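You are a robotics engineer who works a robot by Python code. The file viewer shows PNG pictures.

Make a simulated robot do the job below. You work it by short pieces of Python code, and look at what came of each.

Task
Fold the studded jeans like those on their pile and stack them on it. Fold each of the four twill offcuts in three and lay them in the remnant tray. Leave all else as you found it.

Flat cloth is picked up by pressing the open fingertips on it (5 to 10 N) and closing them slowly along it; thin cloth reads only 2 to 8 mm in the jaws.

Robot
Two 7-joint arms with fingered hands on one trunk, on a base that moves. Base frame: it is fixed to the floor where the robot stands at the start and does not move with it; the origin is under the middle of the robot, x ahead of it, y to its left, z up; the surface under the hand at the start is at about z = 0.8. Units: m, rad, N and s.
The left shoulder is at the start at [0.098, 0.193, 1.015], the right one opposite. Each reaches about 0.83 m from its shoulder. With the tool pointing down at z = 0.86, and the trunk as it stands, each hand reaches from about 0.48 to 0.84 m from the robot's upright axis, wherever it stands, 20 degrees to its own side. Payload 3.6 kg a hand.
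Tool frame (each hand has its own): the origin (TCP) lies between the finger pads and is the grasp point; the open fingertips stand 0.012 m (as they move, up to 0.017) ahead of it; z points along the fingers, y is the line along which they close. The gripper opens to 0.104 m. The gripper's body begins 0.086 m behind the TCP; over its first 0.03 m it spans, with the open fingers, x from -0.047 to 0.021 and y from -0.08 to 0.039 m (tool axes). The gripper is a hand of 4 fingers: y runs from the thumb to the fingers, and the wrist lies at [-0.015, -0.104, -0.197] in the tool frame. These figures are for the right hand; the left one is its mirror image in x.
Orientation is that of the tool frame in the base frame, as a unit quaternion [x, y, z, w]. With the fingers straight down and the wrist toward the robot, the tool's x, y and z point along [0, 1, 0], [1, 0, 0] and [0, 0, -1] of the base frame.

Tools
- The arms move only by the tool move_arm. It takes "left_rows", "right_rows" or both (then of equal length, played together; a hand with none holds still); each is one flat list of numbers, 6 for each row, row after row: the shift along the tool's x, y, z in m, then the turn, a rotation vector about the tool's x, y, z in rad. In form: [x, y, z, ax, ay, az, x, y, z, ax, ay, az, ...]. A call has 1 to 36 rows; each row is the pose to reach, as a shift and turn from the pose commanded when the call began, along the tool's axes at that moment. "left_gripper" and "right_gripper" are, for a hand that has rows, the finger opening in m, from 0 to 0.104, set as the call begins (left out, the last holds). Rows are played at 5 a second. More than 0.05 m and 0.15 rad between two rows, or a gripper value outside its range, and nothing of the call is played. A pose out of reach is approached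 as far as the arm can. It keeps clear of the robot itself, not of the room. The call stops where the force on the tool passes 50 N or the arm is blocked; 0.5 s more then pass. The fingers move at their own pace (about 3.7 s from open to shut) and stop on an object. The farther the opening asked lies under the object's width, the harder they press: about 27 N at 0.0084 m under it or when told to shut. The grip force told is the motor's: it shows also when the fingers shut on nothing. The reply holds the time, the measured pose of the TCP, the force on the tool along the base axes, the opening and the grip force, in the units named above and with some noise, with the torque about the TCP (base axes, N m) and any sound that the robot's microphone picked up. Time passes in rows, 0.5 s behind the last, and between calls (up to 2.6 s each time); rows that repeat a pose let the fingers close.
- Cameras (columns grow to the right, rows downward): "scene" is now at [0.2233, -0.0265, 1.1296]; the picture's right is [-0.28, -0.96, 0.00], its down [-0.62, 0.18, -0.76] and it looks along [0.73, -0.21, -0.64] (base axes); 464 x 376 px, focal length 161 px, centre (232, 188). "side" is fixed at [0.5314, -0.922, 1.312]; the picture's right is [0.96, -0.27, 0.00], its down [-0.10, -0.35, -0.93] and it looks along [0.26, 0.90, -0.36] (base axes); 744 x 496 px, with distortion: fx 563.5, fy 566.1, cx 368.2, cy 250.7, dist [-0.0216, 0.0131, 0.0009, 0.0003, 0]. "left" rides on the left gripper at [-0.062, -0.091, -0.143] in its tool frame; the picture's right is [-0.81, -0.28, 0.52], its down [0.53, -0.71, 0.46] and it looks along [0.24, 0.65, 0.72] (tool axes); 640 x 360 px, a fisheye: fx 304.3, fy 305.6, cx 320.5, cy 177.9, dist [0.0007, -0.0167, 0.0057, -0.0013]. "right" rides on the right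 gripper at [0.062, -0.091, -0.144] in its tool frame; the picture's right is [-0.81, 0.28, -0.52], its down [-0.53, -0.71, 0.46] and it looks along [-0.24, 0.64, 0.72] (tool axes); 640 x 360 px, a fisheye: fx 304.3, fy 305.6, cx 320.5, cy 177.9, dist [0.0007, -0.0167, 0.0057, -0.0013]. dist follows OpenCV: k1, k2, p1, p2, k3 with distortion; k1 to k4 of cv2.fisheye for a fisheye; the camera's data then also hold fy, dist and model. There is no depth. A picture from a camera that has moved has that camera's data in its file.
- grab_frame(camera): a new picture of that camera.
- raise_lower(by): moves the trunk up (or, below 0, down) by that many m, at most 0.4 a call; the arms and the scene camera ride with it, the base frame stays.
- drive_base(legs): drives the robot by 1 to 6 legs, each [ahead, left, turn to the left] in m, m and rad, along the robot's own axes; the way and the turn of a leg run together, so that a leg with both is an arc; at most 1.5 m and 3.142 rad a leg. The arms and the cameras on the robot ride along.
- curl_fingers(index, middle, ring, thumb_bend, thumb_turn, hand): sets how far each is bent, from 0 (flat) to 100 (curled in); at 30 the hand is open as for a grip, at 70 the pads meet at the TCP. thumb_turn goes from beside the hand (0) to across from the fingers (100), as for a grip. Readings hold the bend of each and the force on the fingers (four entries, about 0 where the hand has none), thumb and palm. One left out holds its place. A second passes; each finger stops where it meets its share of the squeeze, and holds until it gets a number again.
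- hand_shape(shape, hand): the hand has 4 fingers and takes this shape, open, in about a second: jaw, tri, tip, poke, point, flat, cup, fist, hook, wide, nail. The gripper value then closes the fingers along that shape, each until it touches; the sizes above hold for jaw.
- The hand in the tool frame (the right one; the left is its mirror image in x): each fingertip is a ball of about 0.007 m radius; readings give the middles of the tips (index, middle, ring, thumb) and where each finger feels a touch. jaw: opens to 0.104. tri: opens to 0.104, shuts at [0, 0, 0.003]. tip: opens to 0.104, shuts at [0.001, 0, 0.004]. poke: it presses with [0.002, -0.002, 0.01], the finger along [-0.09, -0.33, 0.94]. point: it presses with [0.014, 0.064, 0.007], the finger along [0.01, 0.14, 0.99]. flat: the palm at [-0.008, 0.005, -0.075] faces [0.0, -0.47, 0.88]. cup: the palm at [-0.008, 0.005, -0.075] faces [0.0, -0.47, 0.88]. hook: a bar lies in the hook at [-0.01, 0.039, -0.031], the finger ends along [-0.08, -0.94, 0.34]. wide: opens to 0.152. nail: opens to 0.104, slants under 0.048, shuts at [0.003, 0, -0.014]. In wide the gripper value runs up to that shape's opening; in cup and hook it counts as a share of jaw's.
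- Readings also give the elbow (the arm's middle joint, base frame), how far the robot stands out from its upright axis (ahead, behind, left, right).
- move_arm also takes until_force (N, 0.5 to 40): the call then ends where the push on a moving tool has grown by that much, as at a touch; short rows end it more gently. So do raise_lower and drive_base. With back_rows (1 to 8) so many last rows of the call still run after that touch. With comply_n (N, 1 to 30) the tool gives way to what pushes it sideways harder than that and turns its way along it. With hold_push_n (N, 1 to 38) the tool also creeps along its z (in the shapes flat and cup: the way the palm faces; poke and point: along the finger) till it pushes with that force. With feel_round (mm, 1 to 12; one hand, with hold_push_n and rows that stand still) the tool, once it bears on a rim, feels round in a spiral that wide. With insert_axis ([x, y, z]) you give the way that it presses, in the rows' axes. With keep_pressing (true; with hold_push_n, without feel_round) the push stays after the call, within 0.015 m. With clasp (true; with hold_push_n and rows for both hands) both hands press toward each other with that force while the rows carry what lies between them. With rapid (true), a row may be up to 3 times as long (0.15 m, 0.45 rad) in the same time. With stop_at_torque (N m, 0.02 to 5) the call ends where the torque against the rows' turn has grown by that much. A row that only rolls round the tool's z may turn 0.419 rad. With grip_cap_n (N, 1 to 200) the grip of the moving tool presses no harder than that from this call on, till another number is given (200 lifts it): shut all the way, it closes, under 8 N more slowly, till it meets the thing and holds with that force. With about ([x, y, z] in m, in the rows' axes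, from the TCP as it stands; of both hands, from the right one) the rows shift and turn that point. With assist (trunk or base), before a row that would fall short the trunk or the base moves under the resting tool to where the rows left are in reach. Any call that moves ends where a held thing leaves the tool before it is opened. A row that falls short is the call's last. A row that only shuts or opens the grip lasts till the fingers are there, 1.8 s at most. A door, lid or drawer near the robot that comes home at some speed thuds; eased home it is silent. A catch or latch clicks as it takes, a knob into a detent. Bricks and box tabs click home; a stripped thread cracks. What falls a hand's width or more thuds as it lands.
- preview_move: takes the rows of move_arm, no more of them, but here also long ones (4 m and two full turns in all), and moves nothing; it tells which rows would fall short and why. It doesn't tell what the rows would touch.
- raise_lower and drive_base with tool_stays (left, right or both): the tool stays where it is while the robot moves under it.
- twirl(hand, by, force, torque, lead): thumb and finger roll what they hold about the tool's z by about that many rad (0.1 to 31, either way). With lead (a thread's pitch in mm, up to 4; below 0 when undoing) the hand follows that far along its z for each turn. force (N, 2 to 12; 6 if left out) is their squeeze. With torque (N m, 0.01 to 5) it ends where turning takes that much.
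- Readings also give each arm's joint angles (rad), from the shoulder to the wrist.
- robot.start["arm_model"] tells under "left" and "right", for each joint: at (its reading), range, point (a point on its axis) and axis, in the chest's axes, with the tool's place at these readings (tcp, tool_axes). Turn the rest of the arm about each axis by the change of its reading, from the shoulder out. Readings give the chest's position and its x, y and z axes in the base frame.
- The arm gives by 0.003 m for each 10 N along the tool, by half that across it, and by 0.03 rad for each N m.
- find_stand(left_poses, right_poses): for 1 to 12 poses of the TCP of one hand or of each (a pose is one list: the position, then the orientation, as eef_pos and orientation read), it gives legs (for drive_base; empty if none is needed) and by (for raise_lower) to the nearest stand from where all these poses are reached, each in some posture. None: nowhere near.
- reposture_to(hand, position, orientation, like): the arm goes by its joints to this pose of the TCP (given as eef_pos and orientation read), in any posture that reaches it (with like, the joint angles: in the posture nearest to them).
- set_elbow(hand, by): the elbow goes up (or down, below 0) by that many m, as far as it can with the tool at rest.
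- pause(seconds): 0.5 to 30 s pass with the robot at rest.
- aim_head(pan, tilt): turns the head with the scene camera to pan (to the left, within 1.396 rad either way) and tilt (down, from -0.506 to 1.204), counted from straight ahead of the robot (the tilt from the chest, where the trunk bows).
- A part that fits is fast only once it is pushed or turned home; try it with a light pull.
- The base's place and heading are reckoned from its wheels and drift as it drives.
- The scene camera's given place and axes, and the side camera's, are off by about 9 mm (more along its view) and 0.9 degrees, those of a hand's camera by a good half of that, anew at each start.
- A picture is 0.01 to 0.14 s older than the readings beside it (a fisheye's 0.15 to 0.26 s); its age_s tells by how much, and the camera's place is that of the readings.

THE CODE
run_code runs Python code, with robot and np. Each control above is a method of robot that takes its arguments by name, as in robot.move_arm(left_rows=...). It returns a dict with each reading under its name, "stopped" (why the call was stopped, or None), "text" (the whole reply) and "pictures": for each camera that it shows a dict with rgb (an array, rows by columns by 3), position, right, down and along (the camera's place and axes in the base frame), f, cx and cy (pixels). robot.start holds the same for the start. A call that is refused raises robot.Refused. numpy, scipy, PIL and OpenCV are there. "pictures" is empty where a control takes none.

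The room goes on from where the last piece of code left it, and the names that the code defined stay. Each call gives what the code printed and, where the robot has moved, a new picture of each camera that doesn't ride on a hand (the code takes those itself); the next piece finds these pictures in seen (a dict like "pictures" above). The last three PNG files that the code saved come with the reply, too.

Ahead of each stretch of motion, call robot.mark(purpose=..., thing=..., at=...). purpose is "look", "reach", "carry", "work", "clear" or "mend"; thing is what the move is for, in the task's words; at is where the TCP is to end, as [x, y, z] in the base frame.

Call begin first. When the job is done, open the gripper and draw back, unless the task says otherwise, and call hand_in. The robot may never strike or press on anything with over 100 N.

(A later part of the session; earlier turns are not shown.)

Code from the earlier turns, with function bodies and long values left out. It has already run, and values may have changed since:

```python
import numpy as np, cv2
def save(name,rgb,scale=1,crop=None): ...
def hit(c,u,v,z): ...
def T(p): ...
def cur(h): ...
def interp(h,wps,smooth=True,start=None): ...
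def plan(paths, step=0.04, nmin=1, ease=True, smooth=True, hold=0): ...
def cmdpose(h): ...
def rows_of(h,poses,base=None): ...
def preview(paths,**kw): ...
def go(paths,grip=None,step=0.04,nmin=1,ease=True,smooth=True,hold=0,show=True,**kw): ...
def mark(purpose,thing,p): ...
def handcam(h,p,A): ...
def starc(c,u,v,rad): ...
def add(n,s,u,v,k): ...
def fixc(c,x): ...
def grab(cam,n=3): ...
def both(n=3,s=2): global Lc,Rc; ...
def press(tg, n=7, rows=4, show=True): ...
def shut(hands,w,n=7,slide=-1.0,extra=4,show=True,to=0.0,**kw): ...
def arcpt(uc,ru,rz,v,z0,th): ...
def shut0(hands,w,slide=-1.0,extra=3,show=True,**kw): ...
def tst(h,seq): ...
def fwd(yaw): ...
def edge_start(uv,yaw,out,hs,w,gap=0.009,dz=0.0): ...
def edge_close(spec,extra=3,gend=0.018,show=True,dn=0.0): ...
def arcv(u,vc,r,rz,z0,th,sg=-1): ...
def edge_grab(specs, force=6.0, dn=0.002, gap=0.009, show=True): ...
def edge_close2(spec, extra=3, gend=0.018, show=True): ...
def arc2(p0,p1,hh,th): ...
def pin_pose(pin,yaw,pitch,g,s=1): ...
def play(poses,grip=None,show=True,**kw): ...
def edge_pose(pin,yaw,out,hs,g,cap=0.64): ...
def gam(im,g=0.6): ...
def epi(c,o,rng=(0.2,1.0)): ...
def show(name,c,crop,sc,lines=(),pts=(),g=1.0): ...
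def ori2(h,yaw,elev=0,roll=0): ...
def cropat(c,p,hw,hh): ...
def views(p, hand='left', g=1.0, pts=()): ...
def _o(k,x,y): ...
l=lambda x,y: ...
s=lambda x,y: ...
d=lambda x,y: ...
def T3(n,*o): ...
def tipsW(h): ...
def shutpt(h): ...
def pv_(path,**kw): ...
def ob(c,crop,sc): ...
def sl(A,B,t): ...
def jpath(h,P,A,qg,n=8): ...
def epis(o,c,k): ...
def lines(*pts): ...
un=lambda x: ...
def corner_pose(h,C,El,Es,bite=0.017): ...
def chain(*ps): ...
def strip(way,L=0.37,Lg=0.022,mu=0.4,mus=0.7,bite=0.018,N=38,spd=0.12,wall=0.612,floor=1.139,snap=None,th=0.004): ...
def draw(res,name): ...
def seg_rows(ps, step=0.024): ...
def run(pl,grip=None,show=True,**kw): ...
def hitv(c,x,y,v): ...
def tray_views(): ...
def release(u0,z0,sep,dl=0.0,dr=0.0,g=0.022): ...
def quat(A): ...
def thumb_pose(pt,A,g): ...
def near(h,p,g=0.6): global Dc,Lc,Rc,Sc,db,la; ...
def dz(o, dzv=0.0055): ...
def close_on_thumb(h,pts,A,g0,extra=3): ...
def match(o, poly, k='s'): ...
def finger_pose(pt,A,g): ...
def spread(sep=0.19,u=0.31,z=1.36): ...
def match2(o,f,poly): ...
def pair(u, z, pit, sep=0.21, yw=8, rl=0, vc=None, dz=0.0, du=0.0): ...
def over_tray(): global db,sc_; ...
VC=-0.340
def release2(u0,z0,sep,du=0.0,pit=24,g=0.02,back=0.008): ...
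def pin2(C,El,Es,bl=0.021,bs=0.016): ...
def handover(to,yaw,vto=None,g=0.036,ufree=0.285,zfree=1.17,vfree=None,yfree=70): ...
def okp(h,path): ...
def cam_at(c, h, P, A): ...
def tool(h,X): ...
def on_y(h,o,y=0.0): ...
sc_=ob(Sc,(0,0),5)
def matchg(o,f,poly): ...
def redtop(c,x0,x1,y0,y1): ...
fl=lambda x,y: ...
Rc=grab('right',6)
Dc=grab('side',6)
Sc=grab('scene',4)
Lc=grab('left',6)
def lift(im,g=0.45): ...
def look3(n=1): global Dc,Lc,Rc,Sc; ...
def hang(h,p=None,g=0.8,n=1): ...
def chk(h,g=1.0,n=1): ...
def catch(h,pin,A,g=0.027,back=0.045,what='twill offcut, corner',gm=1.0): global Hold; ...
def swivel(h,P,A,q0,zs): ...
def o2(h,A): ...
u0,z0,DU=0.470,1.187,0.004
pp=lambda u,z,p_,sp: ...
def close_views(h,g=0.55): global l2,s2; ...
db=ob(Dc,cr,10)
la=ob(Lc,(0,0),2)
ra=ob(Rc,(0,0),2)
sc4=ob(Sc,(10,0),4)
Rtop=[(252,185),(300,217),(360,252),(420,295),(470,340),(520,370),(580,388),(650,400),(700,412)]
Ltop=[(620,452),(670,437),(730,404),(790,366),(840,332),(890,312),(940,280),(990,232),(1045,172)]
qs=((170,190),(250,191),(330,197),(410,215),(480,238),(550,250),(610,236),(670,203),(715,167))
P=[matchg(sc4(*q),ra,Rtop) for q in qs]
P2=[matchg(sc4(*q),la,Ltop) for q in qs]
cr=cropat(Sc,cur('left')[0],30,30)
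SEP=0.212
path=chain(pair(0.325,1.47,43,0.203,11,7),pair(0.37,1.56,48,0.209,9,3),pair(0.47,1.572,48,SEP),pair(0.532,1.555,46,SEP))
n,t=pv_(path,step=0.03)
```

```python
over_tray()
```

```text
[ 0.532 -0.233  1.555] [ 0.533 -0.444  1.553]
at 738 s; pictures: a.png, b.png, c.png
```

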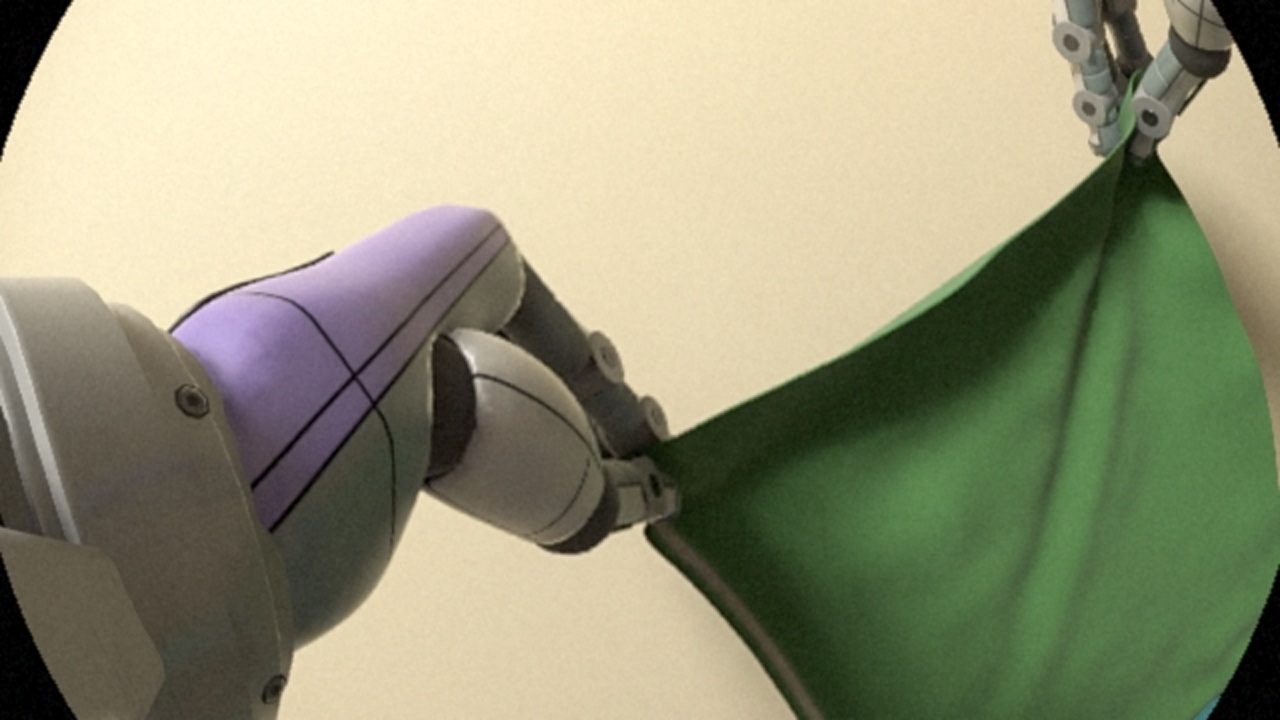

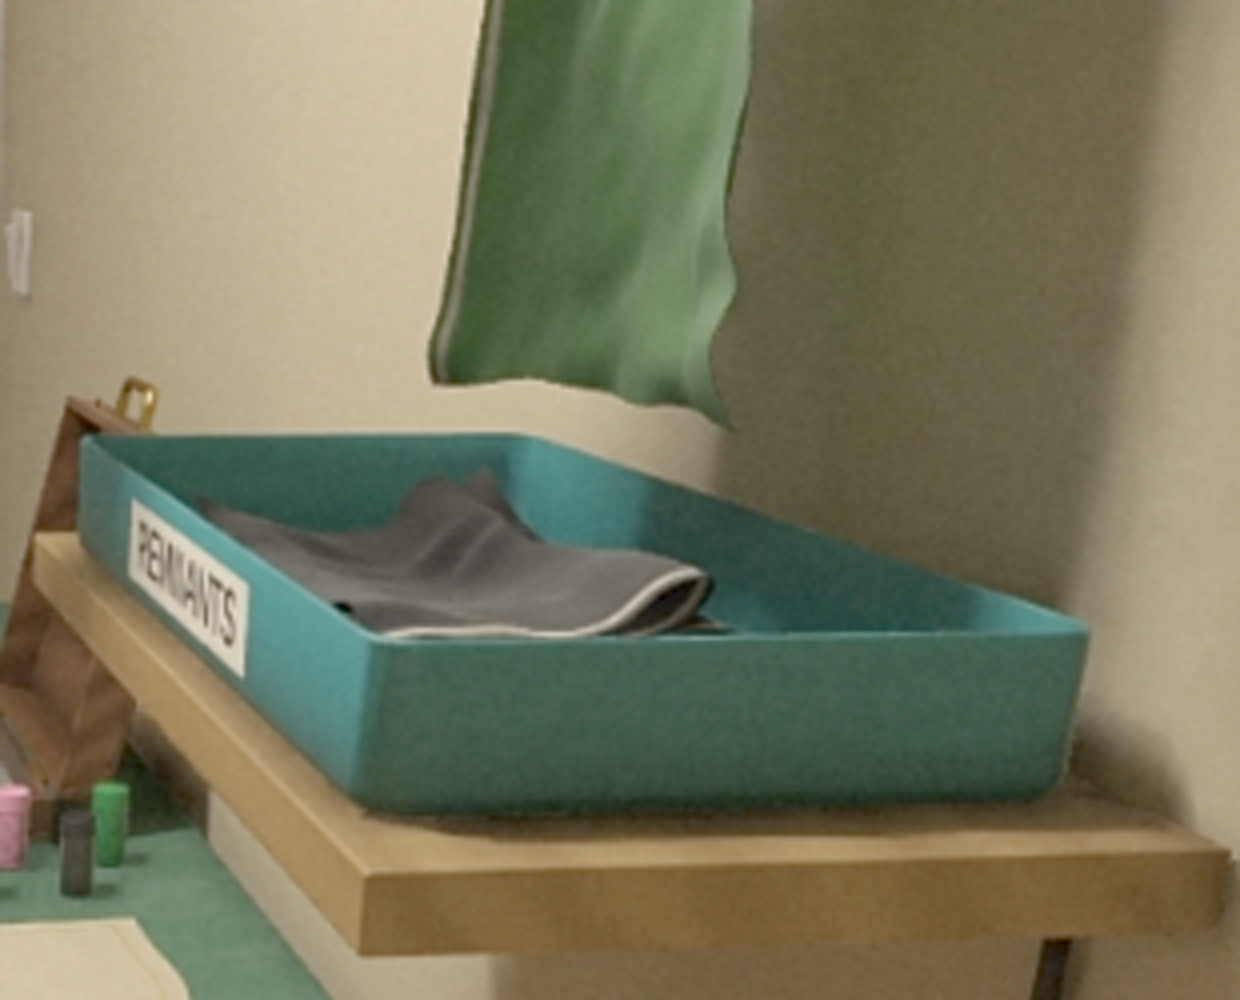

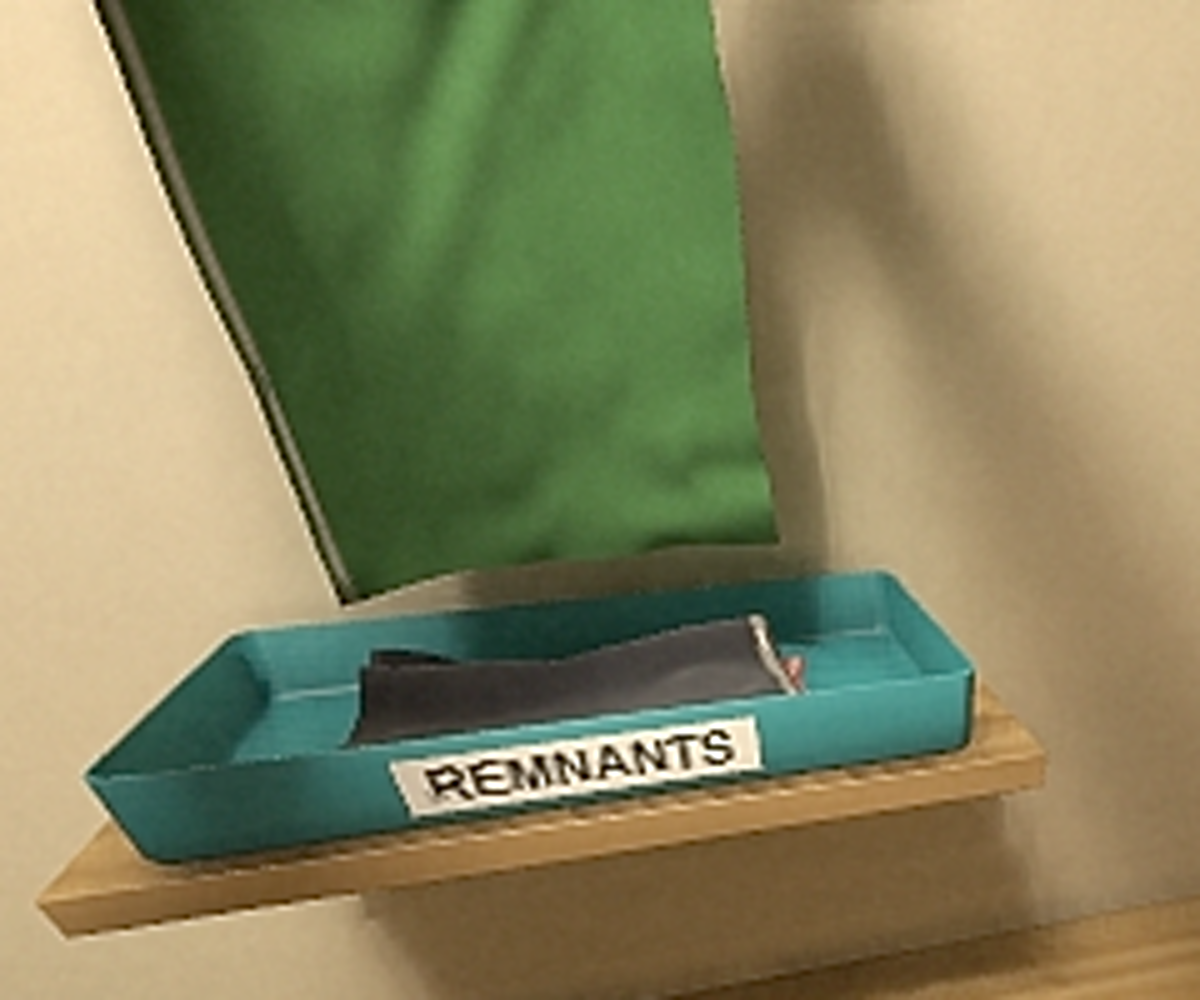

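```python
BL=T3('BL',sc_(342,605),db(432,385)); BR=T3('BR',sc_(779,543),db(732,432))
for q in ((450,577),(550,562),(650,551),(720,545)): matchg(sc_(*q),db,[(432,385),(520,378),(600,390),(640,405),(690,405),(732,432)])
print('black back fold')
for q in ((450,662),(550,660),(650,638),(740,618)): matchg(sc_(*q),db,[(440,480),(500,520),(540,543),(620,550),(700,568)])
```

```text
BL [ 0.538 -0.217  1.215] [0.0003, 0.0003]
BR [ 0.544 -0.471  1.227] [0.0002, 0.0002]
[ 0.548 -0.276  1.223] 0.0 [508. 379.]
[ 0.547 -0.333  1.226] 0.0 [565. 385.]
[ 0.534 -0.392  1.231] 0.0 [599. 390.]
[ 0.516 -0.433  1.236] 0.0 [595. 389.]
black back fold
[ 0.539 -0.261  1.177] 0.0 [463. 496.]
[ 0.548 -0.316  1.168] 0.0 [535. 540.]
[ 0.501 -0.383  1.191] 0.0 [482. 508.]
[ 0.467 -0.435  1.209] 0.0 [440. 480.]
at 738 s; pictures: none, as the robot has not moved
```

```python
DZ=0.004
ps=[pair(0.542,1.509,45,SEP,dz=DZ),pair(0.433,1.400,38,SEP,dz=DZ),pair(0.570,1.282,30,SEP,dz=DZ)]
pl=seg_rows(ps,0.022); print(len(pl['left']))
mark('work','green twill offcut, fold in three',ps[-1]['right'][0]); run(pl)
```

```text
22
t 743.5 stopped: None
  left uvz [ 0.568 -0.235  1.288] F [-1.4, 0.2, -0.1] w 0.0 g 27.1 q [2.01, 0.48, -1.16, 1.15, 0.88, -0.98, 0.56] elb [ 0.16 -0.06  1.28]
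  right uvz [ 0.568 -0.448  1.281] F [0.3, 2.0, -0.5] w 0.0 g 26.6 q [2.08, 0.4, -1.33, 1.15, 0.86, -0.96, 0.74] elb [ 0.17 -0.66  1.3 ]
   ["left joints allow a turn about the tool's z of: [0.873, -1.222]", "right joints allow a turn about the tool's z of: [1.222, -0.873]"]
at 744 s; pictures: scene, side
```

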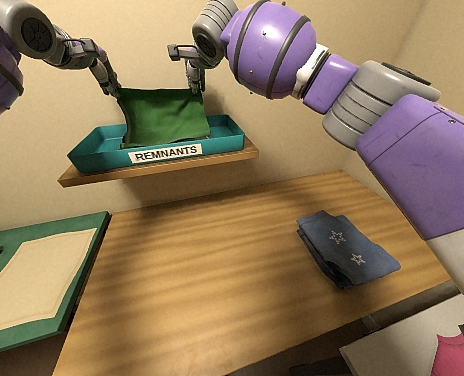

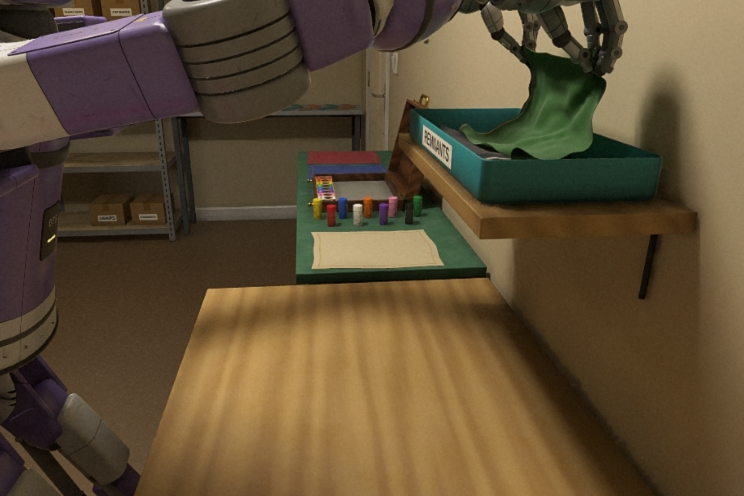

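```python
look3(2); show('a.png',Dc,(390,20,700,250),4,g=0.55); db=ob(Dc,(390,20),4); show('b.png',Sc,(100,70,240,170),9,g=0.6); s3=ob(Sc,(100,70),9); save('c.png',gam(Rc['rgb'],0.6),2)
```

```text
at 744 s; pictures: a.png, b.png, c.png
```

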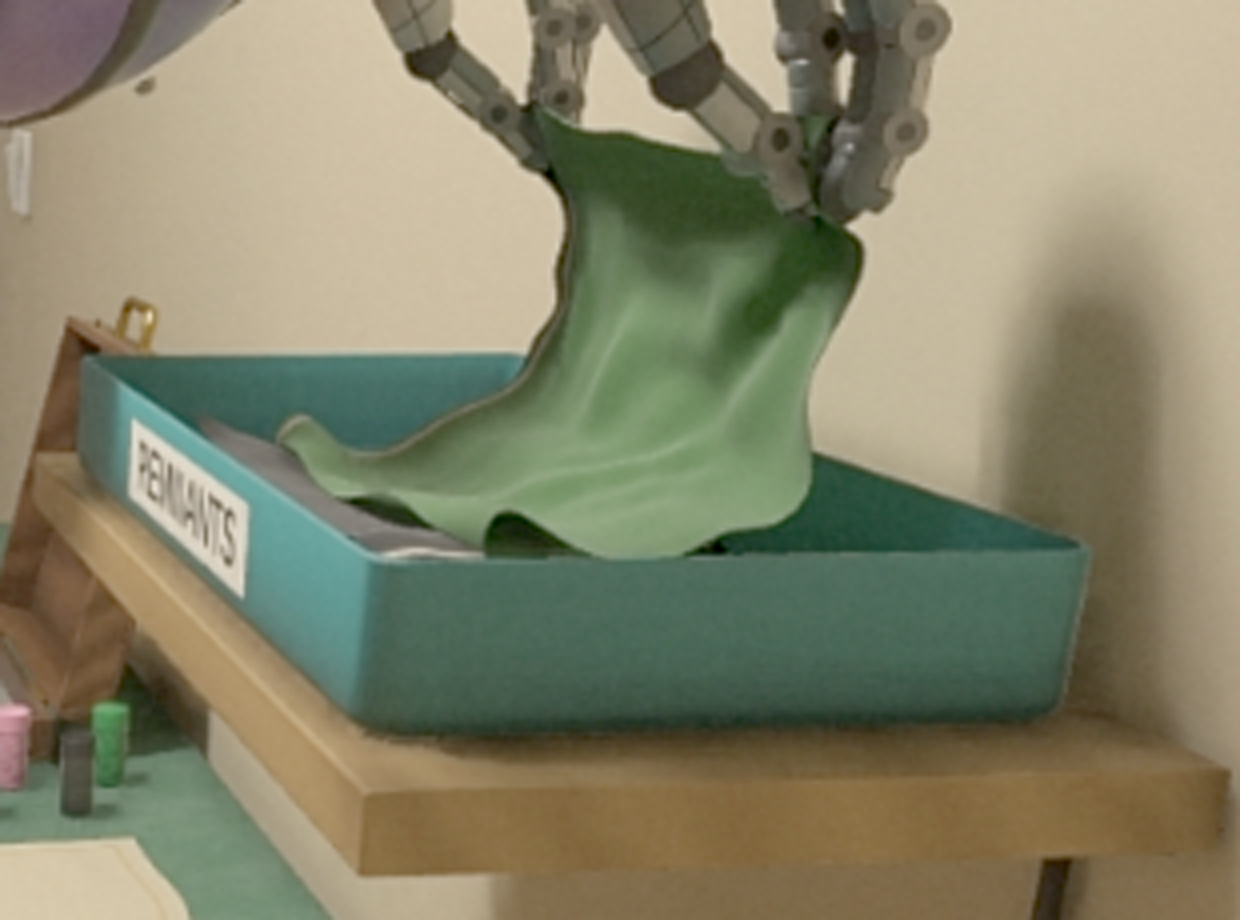

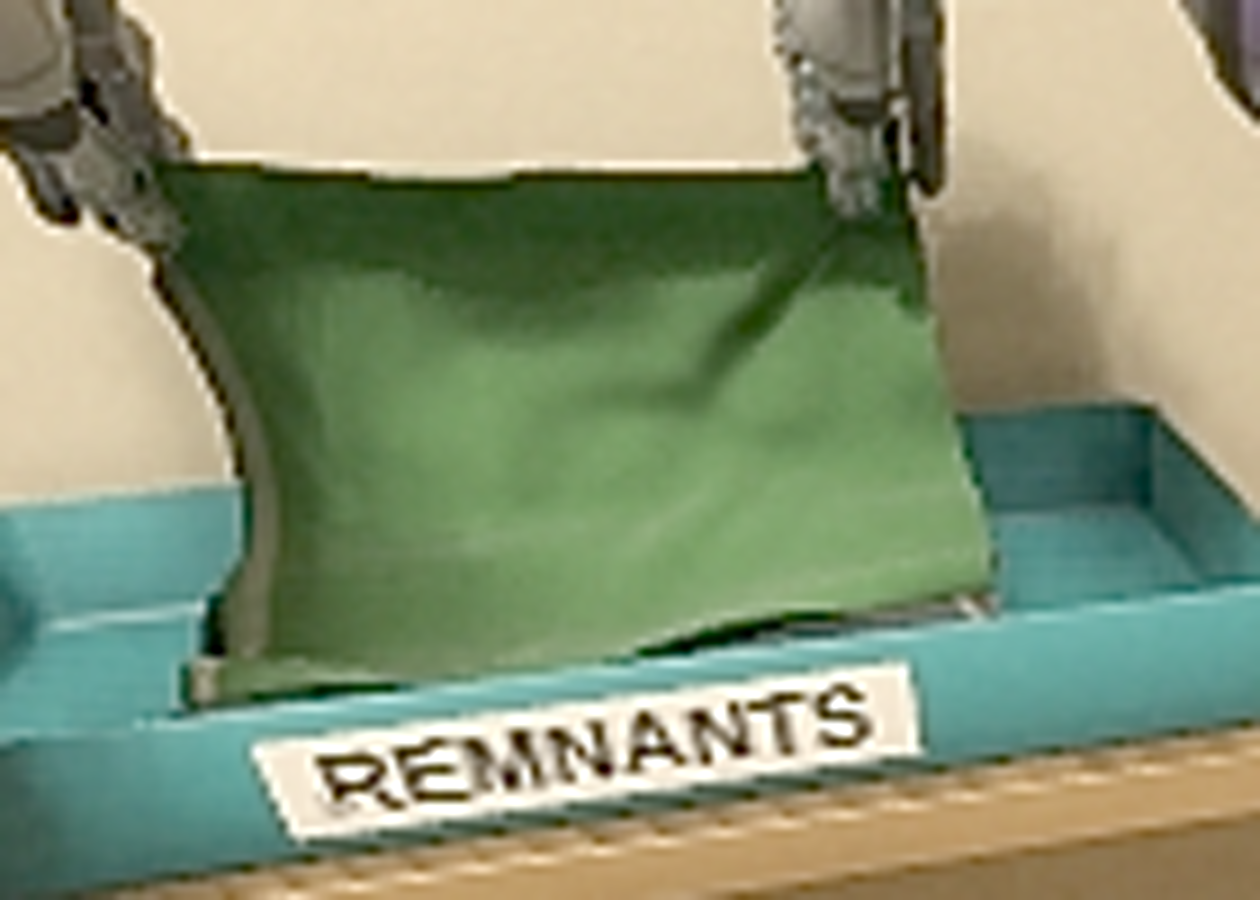

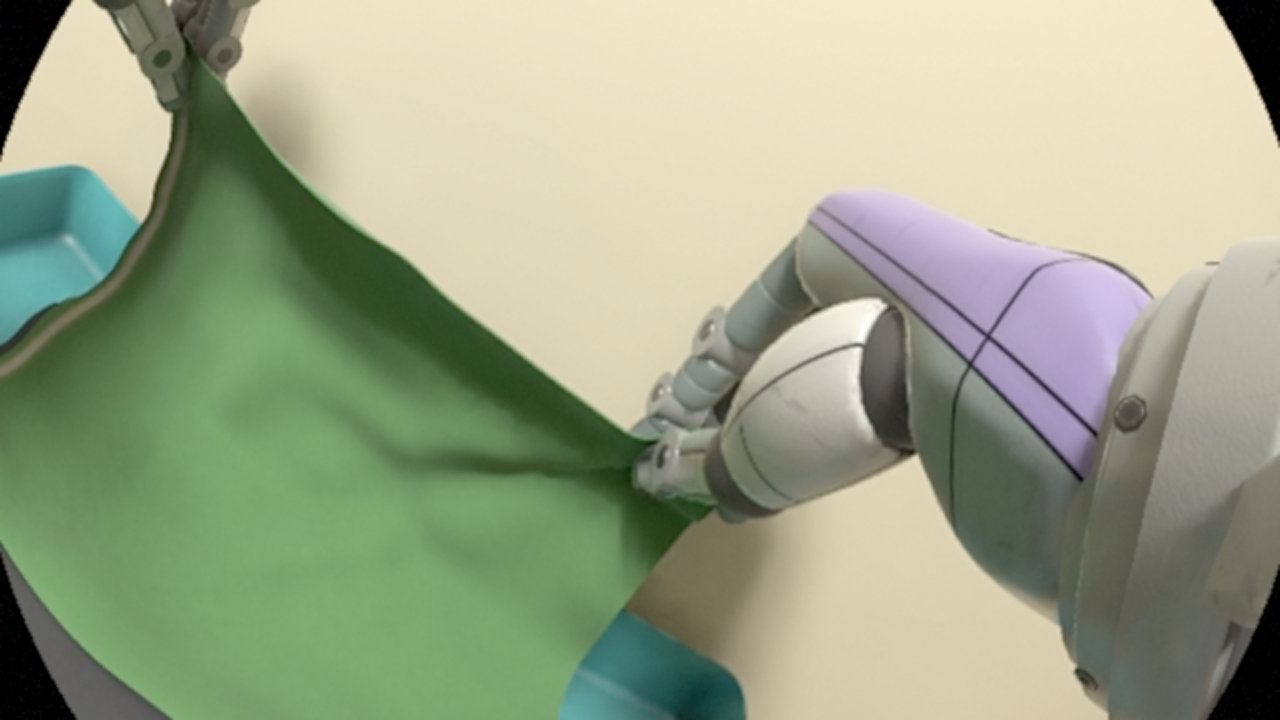

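```python
edge=[(485,540),(492,518),(515,513),(560,540),(610,558),(680,555),(730,532),(780,520),(808,480),(808,390),(830,335),(862,260),(850,228),(815,205)]
P=np.array([T(hitv(*db(*q),-0.470)) for q in edge]); print(P.round(3)); print(np.linalg.norm(np.diff(P,axis=0),axis=1).sum())
edge=[(278,436),(298,417),(350,452),(390,450),(450,413),(510,385),(555,310),(565,215),(545,175)]
P=np.array([T(hitv(*db(*q),-0.22)) for q in edge]); print(P.round(3)); print(np.linalg.norm(np.diff(P,axis=0),axis=1).sum())
T3('FL',s3(195,680),db(278,436)); T3('FR',s3(992,585),db(487,535))
save('a.png',gam(Lc['rgb'],0.6),2); show('b.png',Dc,(480,120,620,180),9,g=0.45)
```

```text
[[ 0.473 -0.47   1.171]
 [ 0.474 -0.47   1.178]
 [ 0.481 -0.47   1.18 ]
 [ 0.497 -0.47   1.171]
 [ 0.513 -0.47   1.165]
 [ 0.536 -0.47   1.165]
 [ 0.551 -0.47   1.172]
 [ 0.567 -0.47   1.176]
 [ 0.575 -0.47   1.188]
 [ 0.571 -0.47   1.215]
 [ 0.575 -0.47   1.232]
 [ 0.582 -0.47   1.253]
 [ 0.577 -0.47   1.263]
 [ 0.565 -0.47   1.269]]
0.21109721981260002
[[ 0.476 -0.22   1.163]
 [ 0.484 -0.22   1.171]
 [ 0.507 -0.22   1.156]
 [ 0.524 -0.22   1.157]
 [ 0.548 -0.22   1.171]
 [ 0.573 -0.22   1.182]
 [ 0.589 -0.22   1.212]
 [ 0.59  -0.22   1.249]
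 [ 0.58  -0.22   1.265]]
0.20013863239306853
FL [ 0.477 -0.218  1.165] [0.0023, 0.0023]
FR [ 0.474 -0.467  1.171] [0.0013, 0.0013]
at 744 s; pictures: a.png, b.png
```

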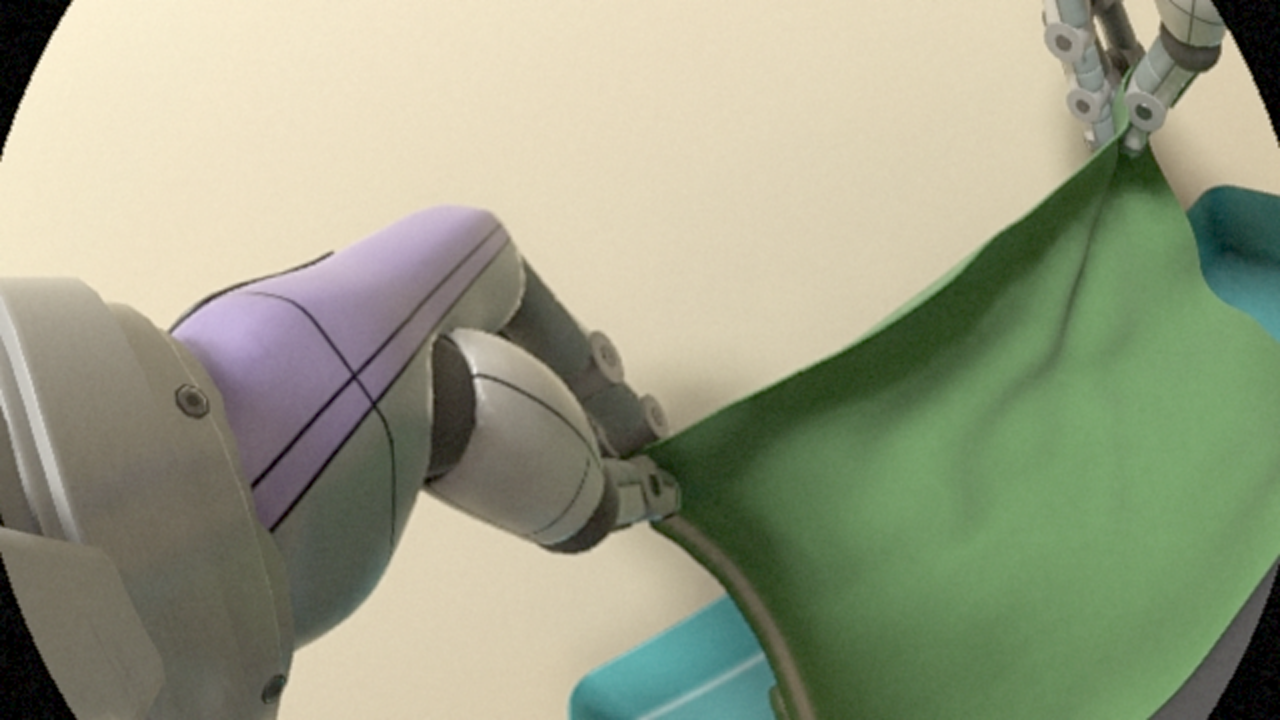

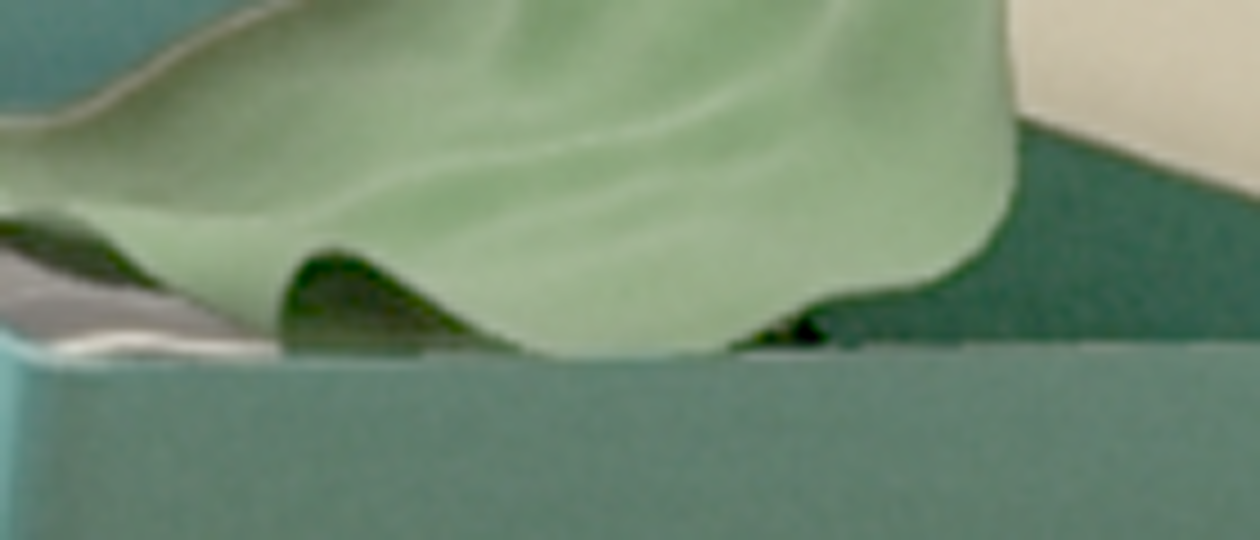

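```python
look3(5)
show('a.png',Lc,(330,280,450,360),10,g=0.5); l3=ob(Lc,(330,280),10)
show('b.png',Rc,(0,110,90,220),10,g=0.5); r3=ob(Rc,(0,110),10)
show('c.png',Sc,(110,120,150,155),28,g=0.5); s4=ob(Sc,(110,120),28)
for z in (1.14,1.15,1.16): print(T(hit(Lc,386,345,z)).round(3))
```

```text
[ 0.59  -0.206  1.14 ]
[ 0.582 -0.209  1.15 ]
[ 0.575 -0.212  1.16 ]
at 744 s; pictures: a.png, b.png, c.png
```

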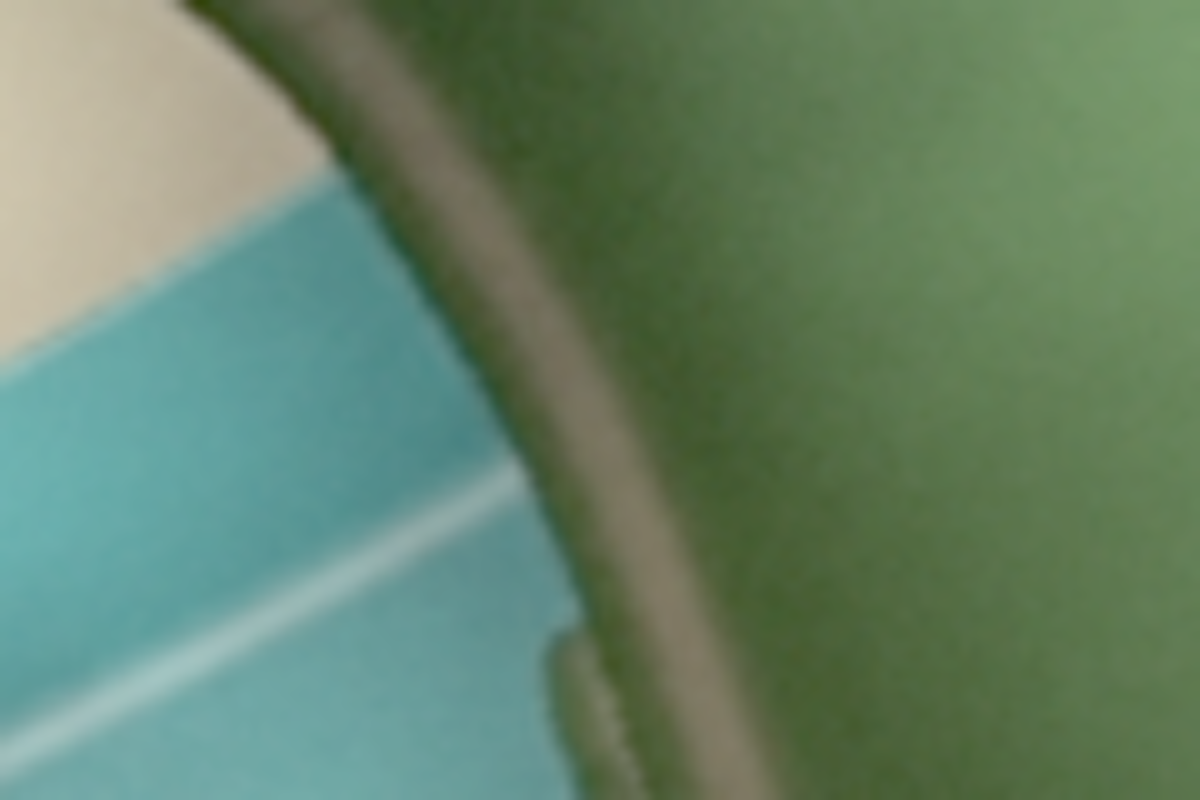

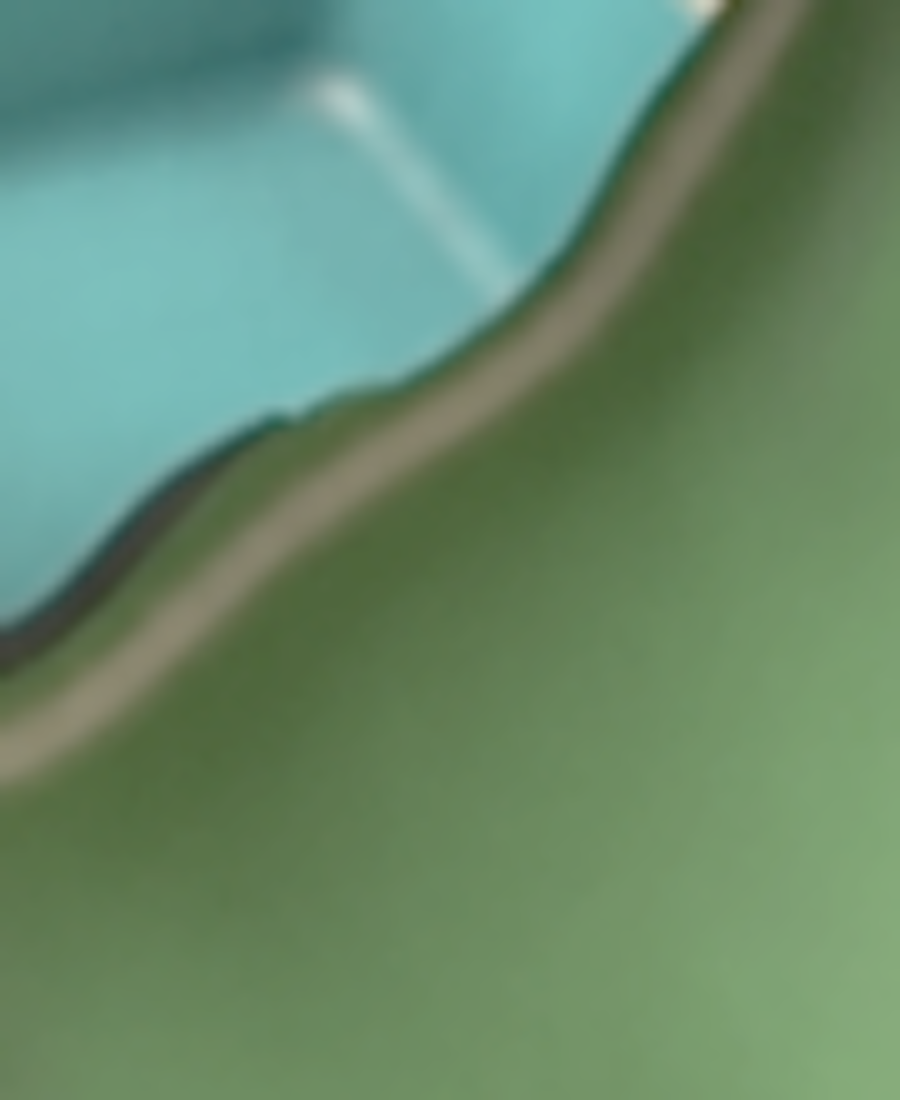

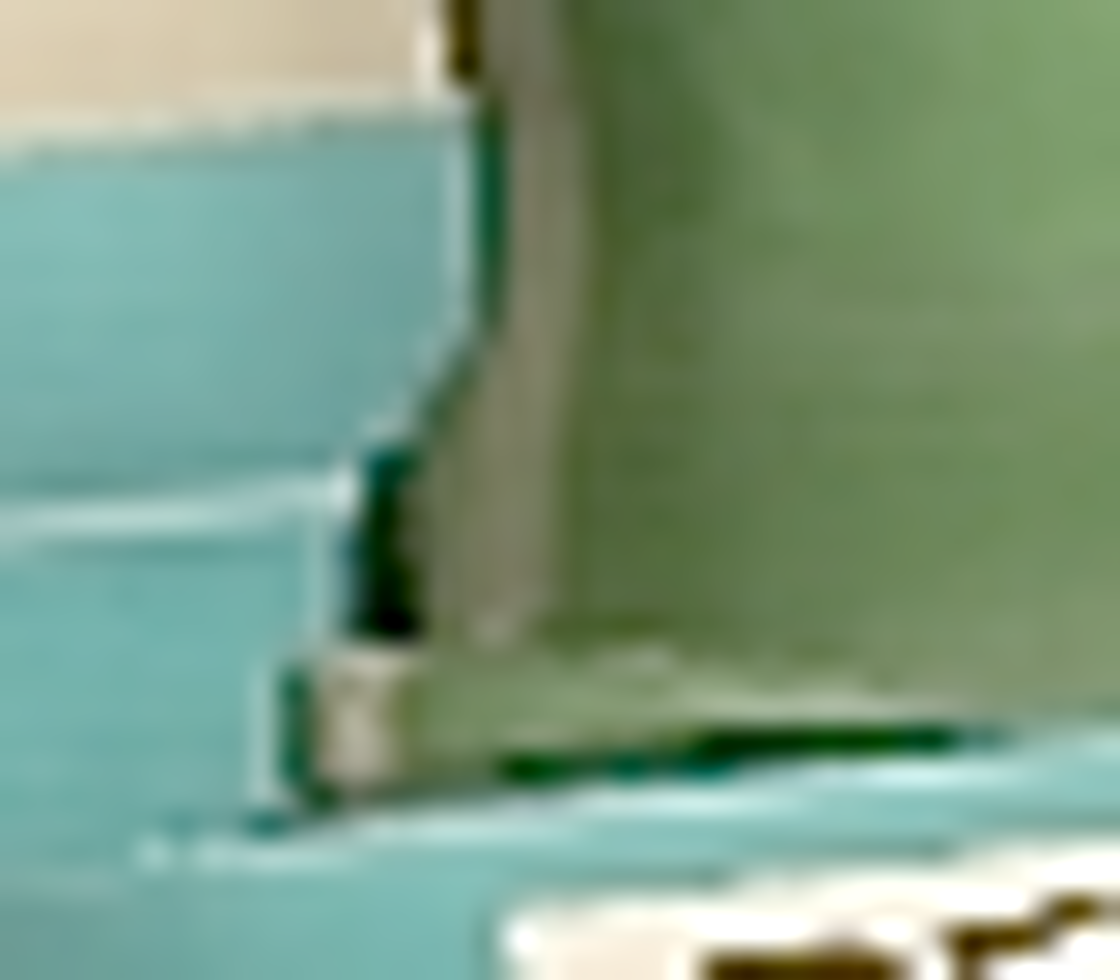

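```python
SEP=0.210
path=chain(pair(0.545,1.39,37,SEP,dz=DZ),pair(0.545,1.50,44,SEP,dz=DZ),pair(0.54,1.55,46,SEP,dz=DZ),pair(0.521,1.545,46,SEP,dz=DZ))
n,t=pv_(path,step=0.026); print(n,t)
if 'every row' in t:
    mark('mend','green twill offcut',path['right'][-1][0]); go(path,step=0.026)
```

```text
13 every row is in reach
t 747.4 stopped: None
  left uvz [ 0.519 -0.234  1.552] F [-1.6, 2.4, 0.3] w 0.0 g 26.9 q [2.42, 0.34, -1.06, 0.86, 0.96, -1.03, 0.38] elb [ 0.13 -0.1   1.4 ]
  right uvz [ 0.52  -0.444  1.545] F [-0.2, 0.6, 0.1] w 0.0 g 27.0 q [2.47, 0.26, -1.21, 0.86, 0.96, -1.01, 0.54] elb [ 0.13 -0.62  1.42]
   ["left joints allow a turn about the tool's z of: [0.524, -0.873]", "right joints allow a turn about the tool's z of: [0.698, -0.524]"]
  err left [0.0007 0.0005 0.0003] 0.004
  err right [0.0015 0.0009 0.0013] 0.005
at 747 s; pictures: scene, side
```

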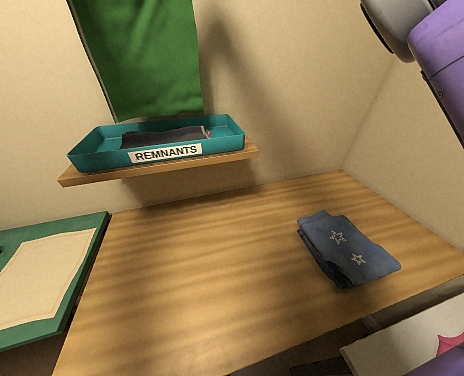

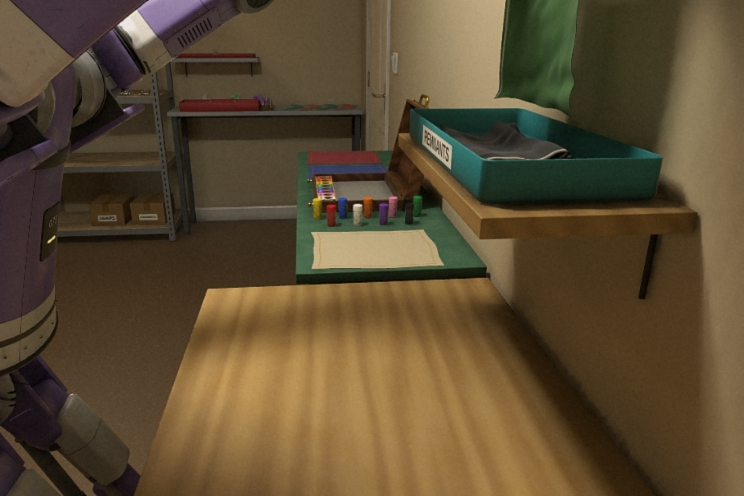

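```python
over_tray()
```

```text
[ 0.522 -0.234  1.549] [ 0.522 -0.444  1.542]
at 750 s; pictures: a.png, b.png, c.png
```

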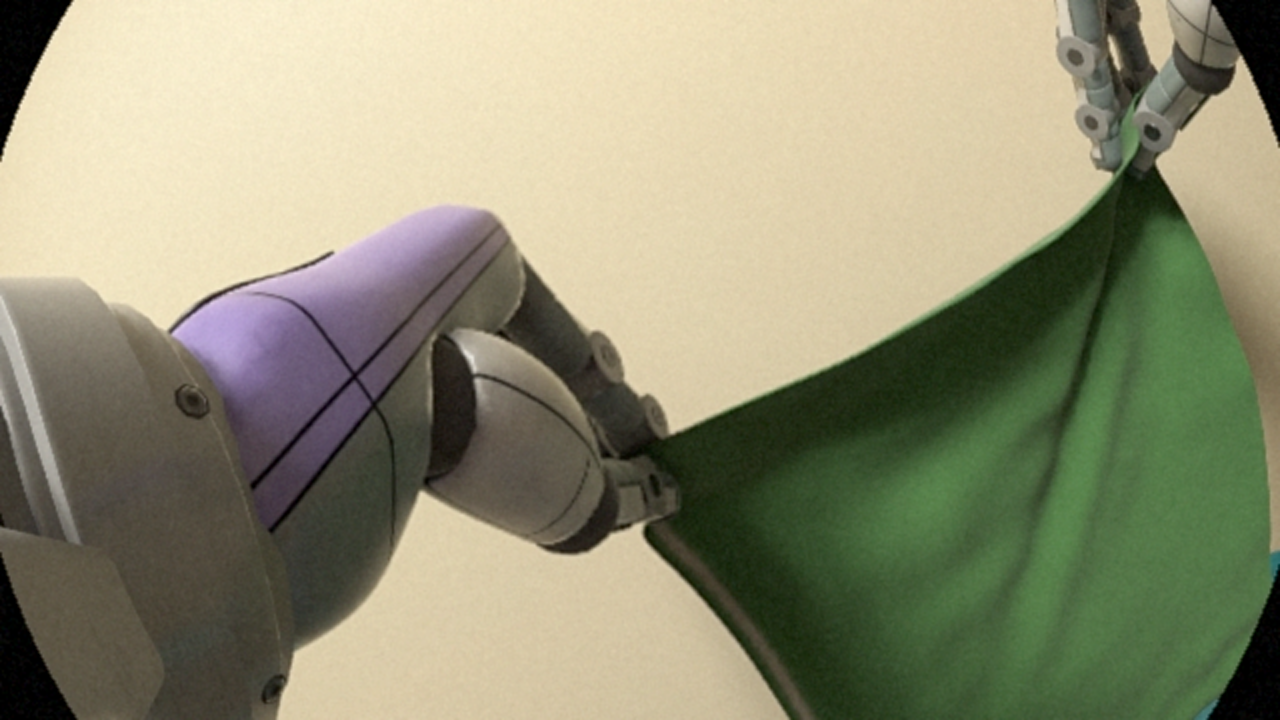

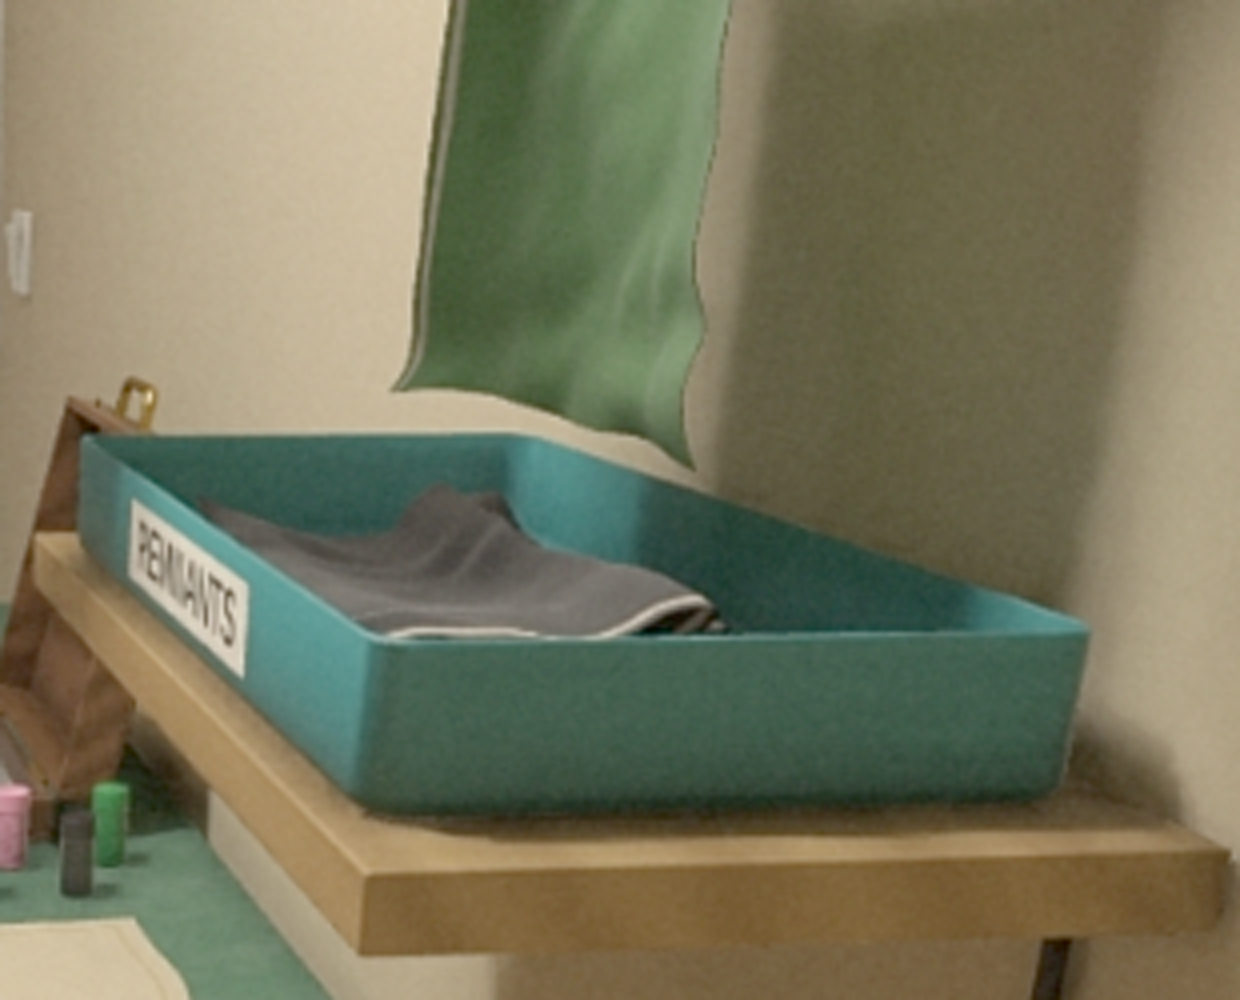

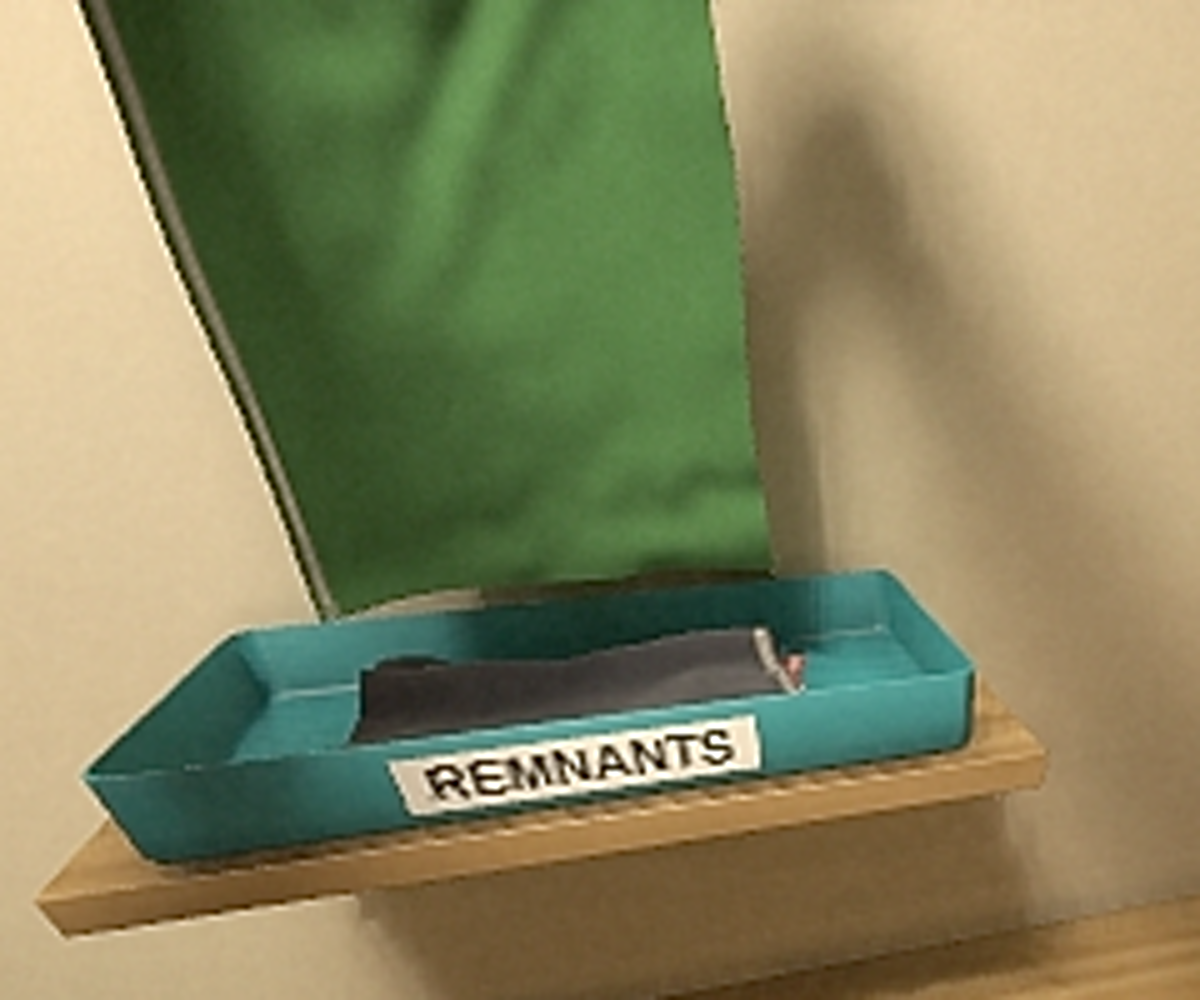

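```python
import inspect
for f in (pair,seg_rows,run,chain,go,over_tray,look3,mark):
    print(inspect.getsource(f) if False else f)
print(SEP,DZ,DU,VC)
for h in ('left','right'):
    print(h,T(cur(h)[0]) if not isinstance(cur,dict) else T(cur[h][0]))
look3(2); show('a.png',Dc,(390,0,700,250),4,g=0.55); db=ob(Dc,(390,0),4); save('b.png',gam(Lc['rgb'],0.6),2); save('c.png',gam(Sc['rgb'],0.6),2)
```

```text
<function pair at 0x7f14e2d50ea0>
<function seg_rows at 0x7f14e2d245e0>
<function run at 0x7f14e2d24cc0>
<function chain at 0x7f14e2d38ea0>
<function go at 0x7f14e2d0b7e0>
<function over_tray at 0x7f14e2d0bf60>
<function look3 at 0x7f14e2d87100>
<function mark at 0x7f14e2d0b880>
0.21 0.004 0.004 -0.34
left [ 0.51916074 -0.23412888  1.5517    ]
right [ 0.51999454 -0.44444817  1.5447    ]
at 753 s; pictures: a.png, b.png, c.png
```

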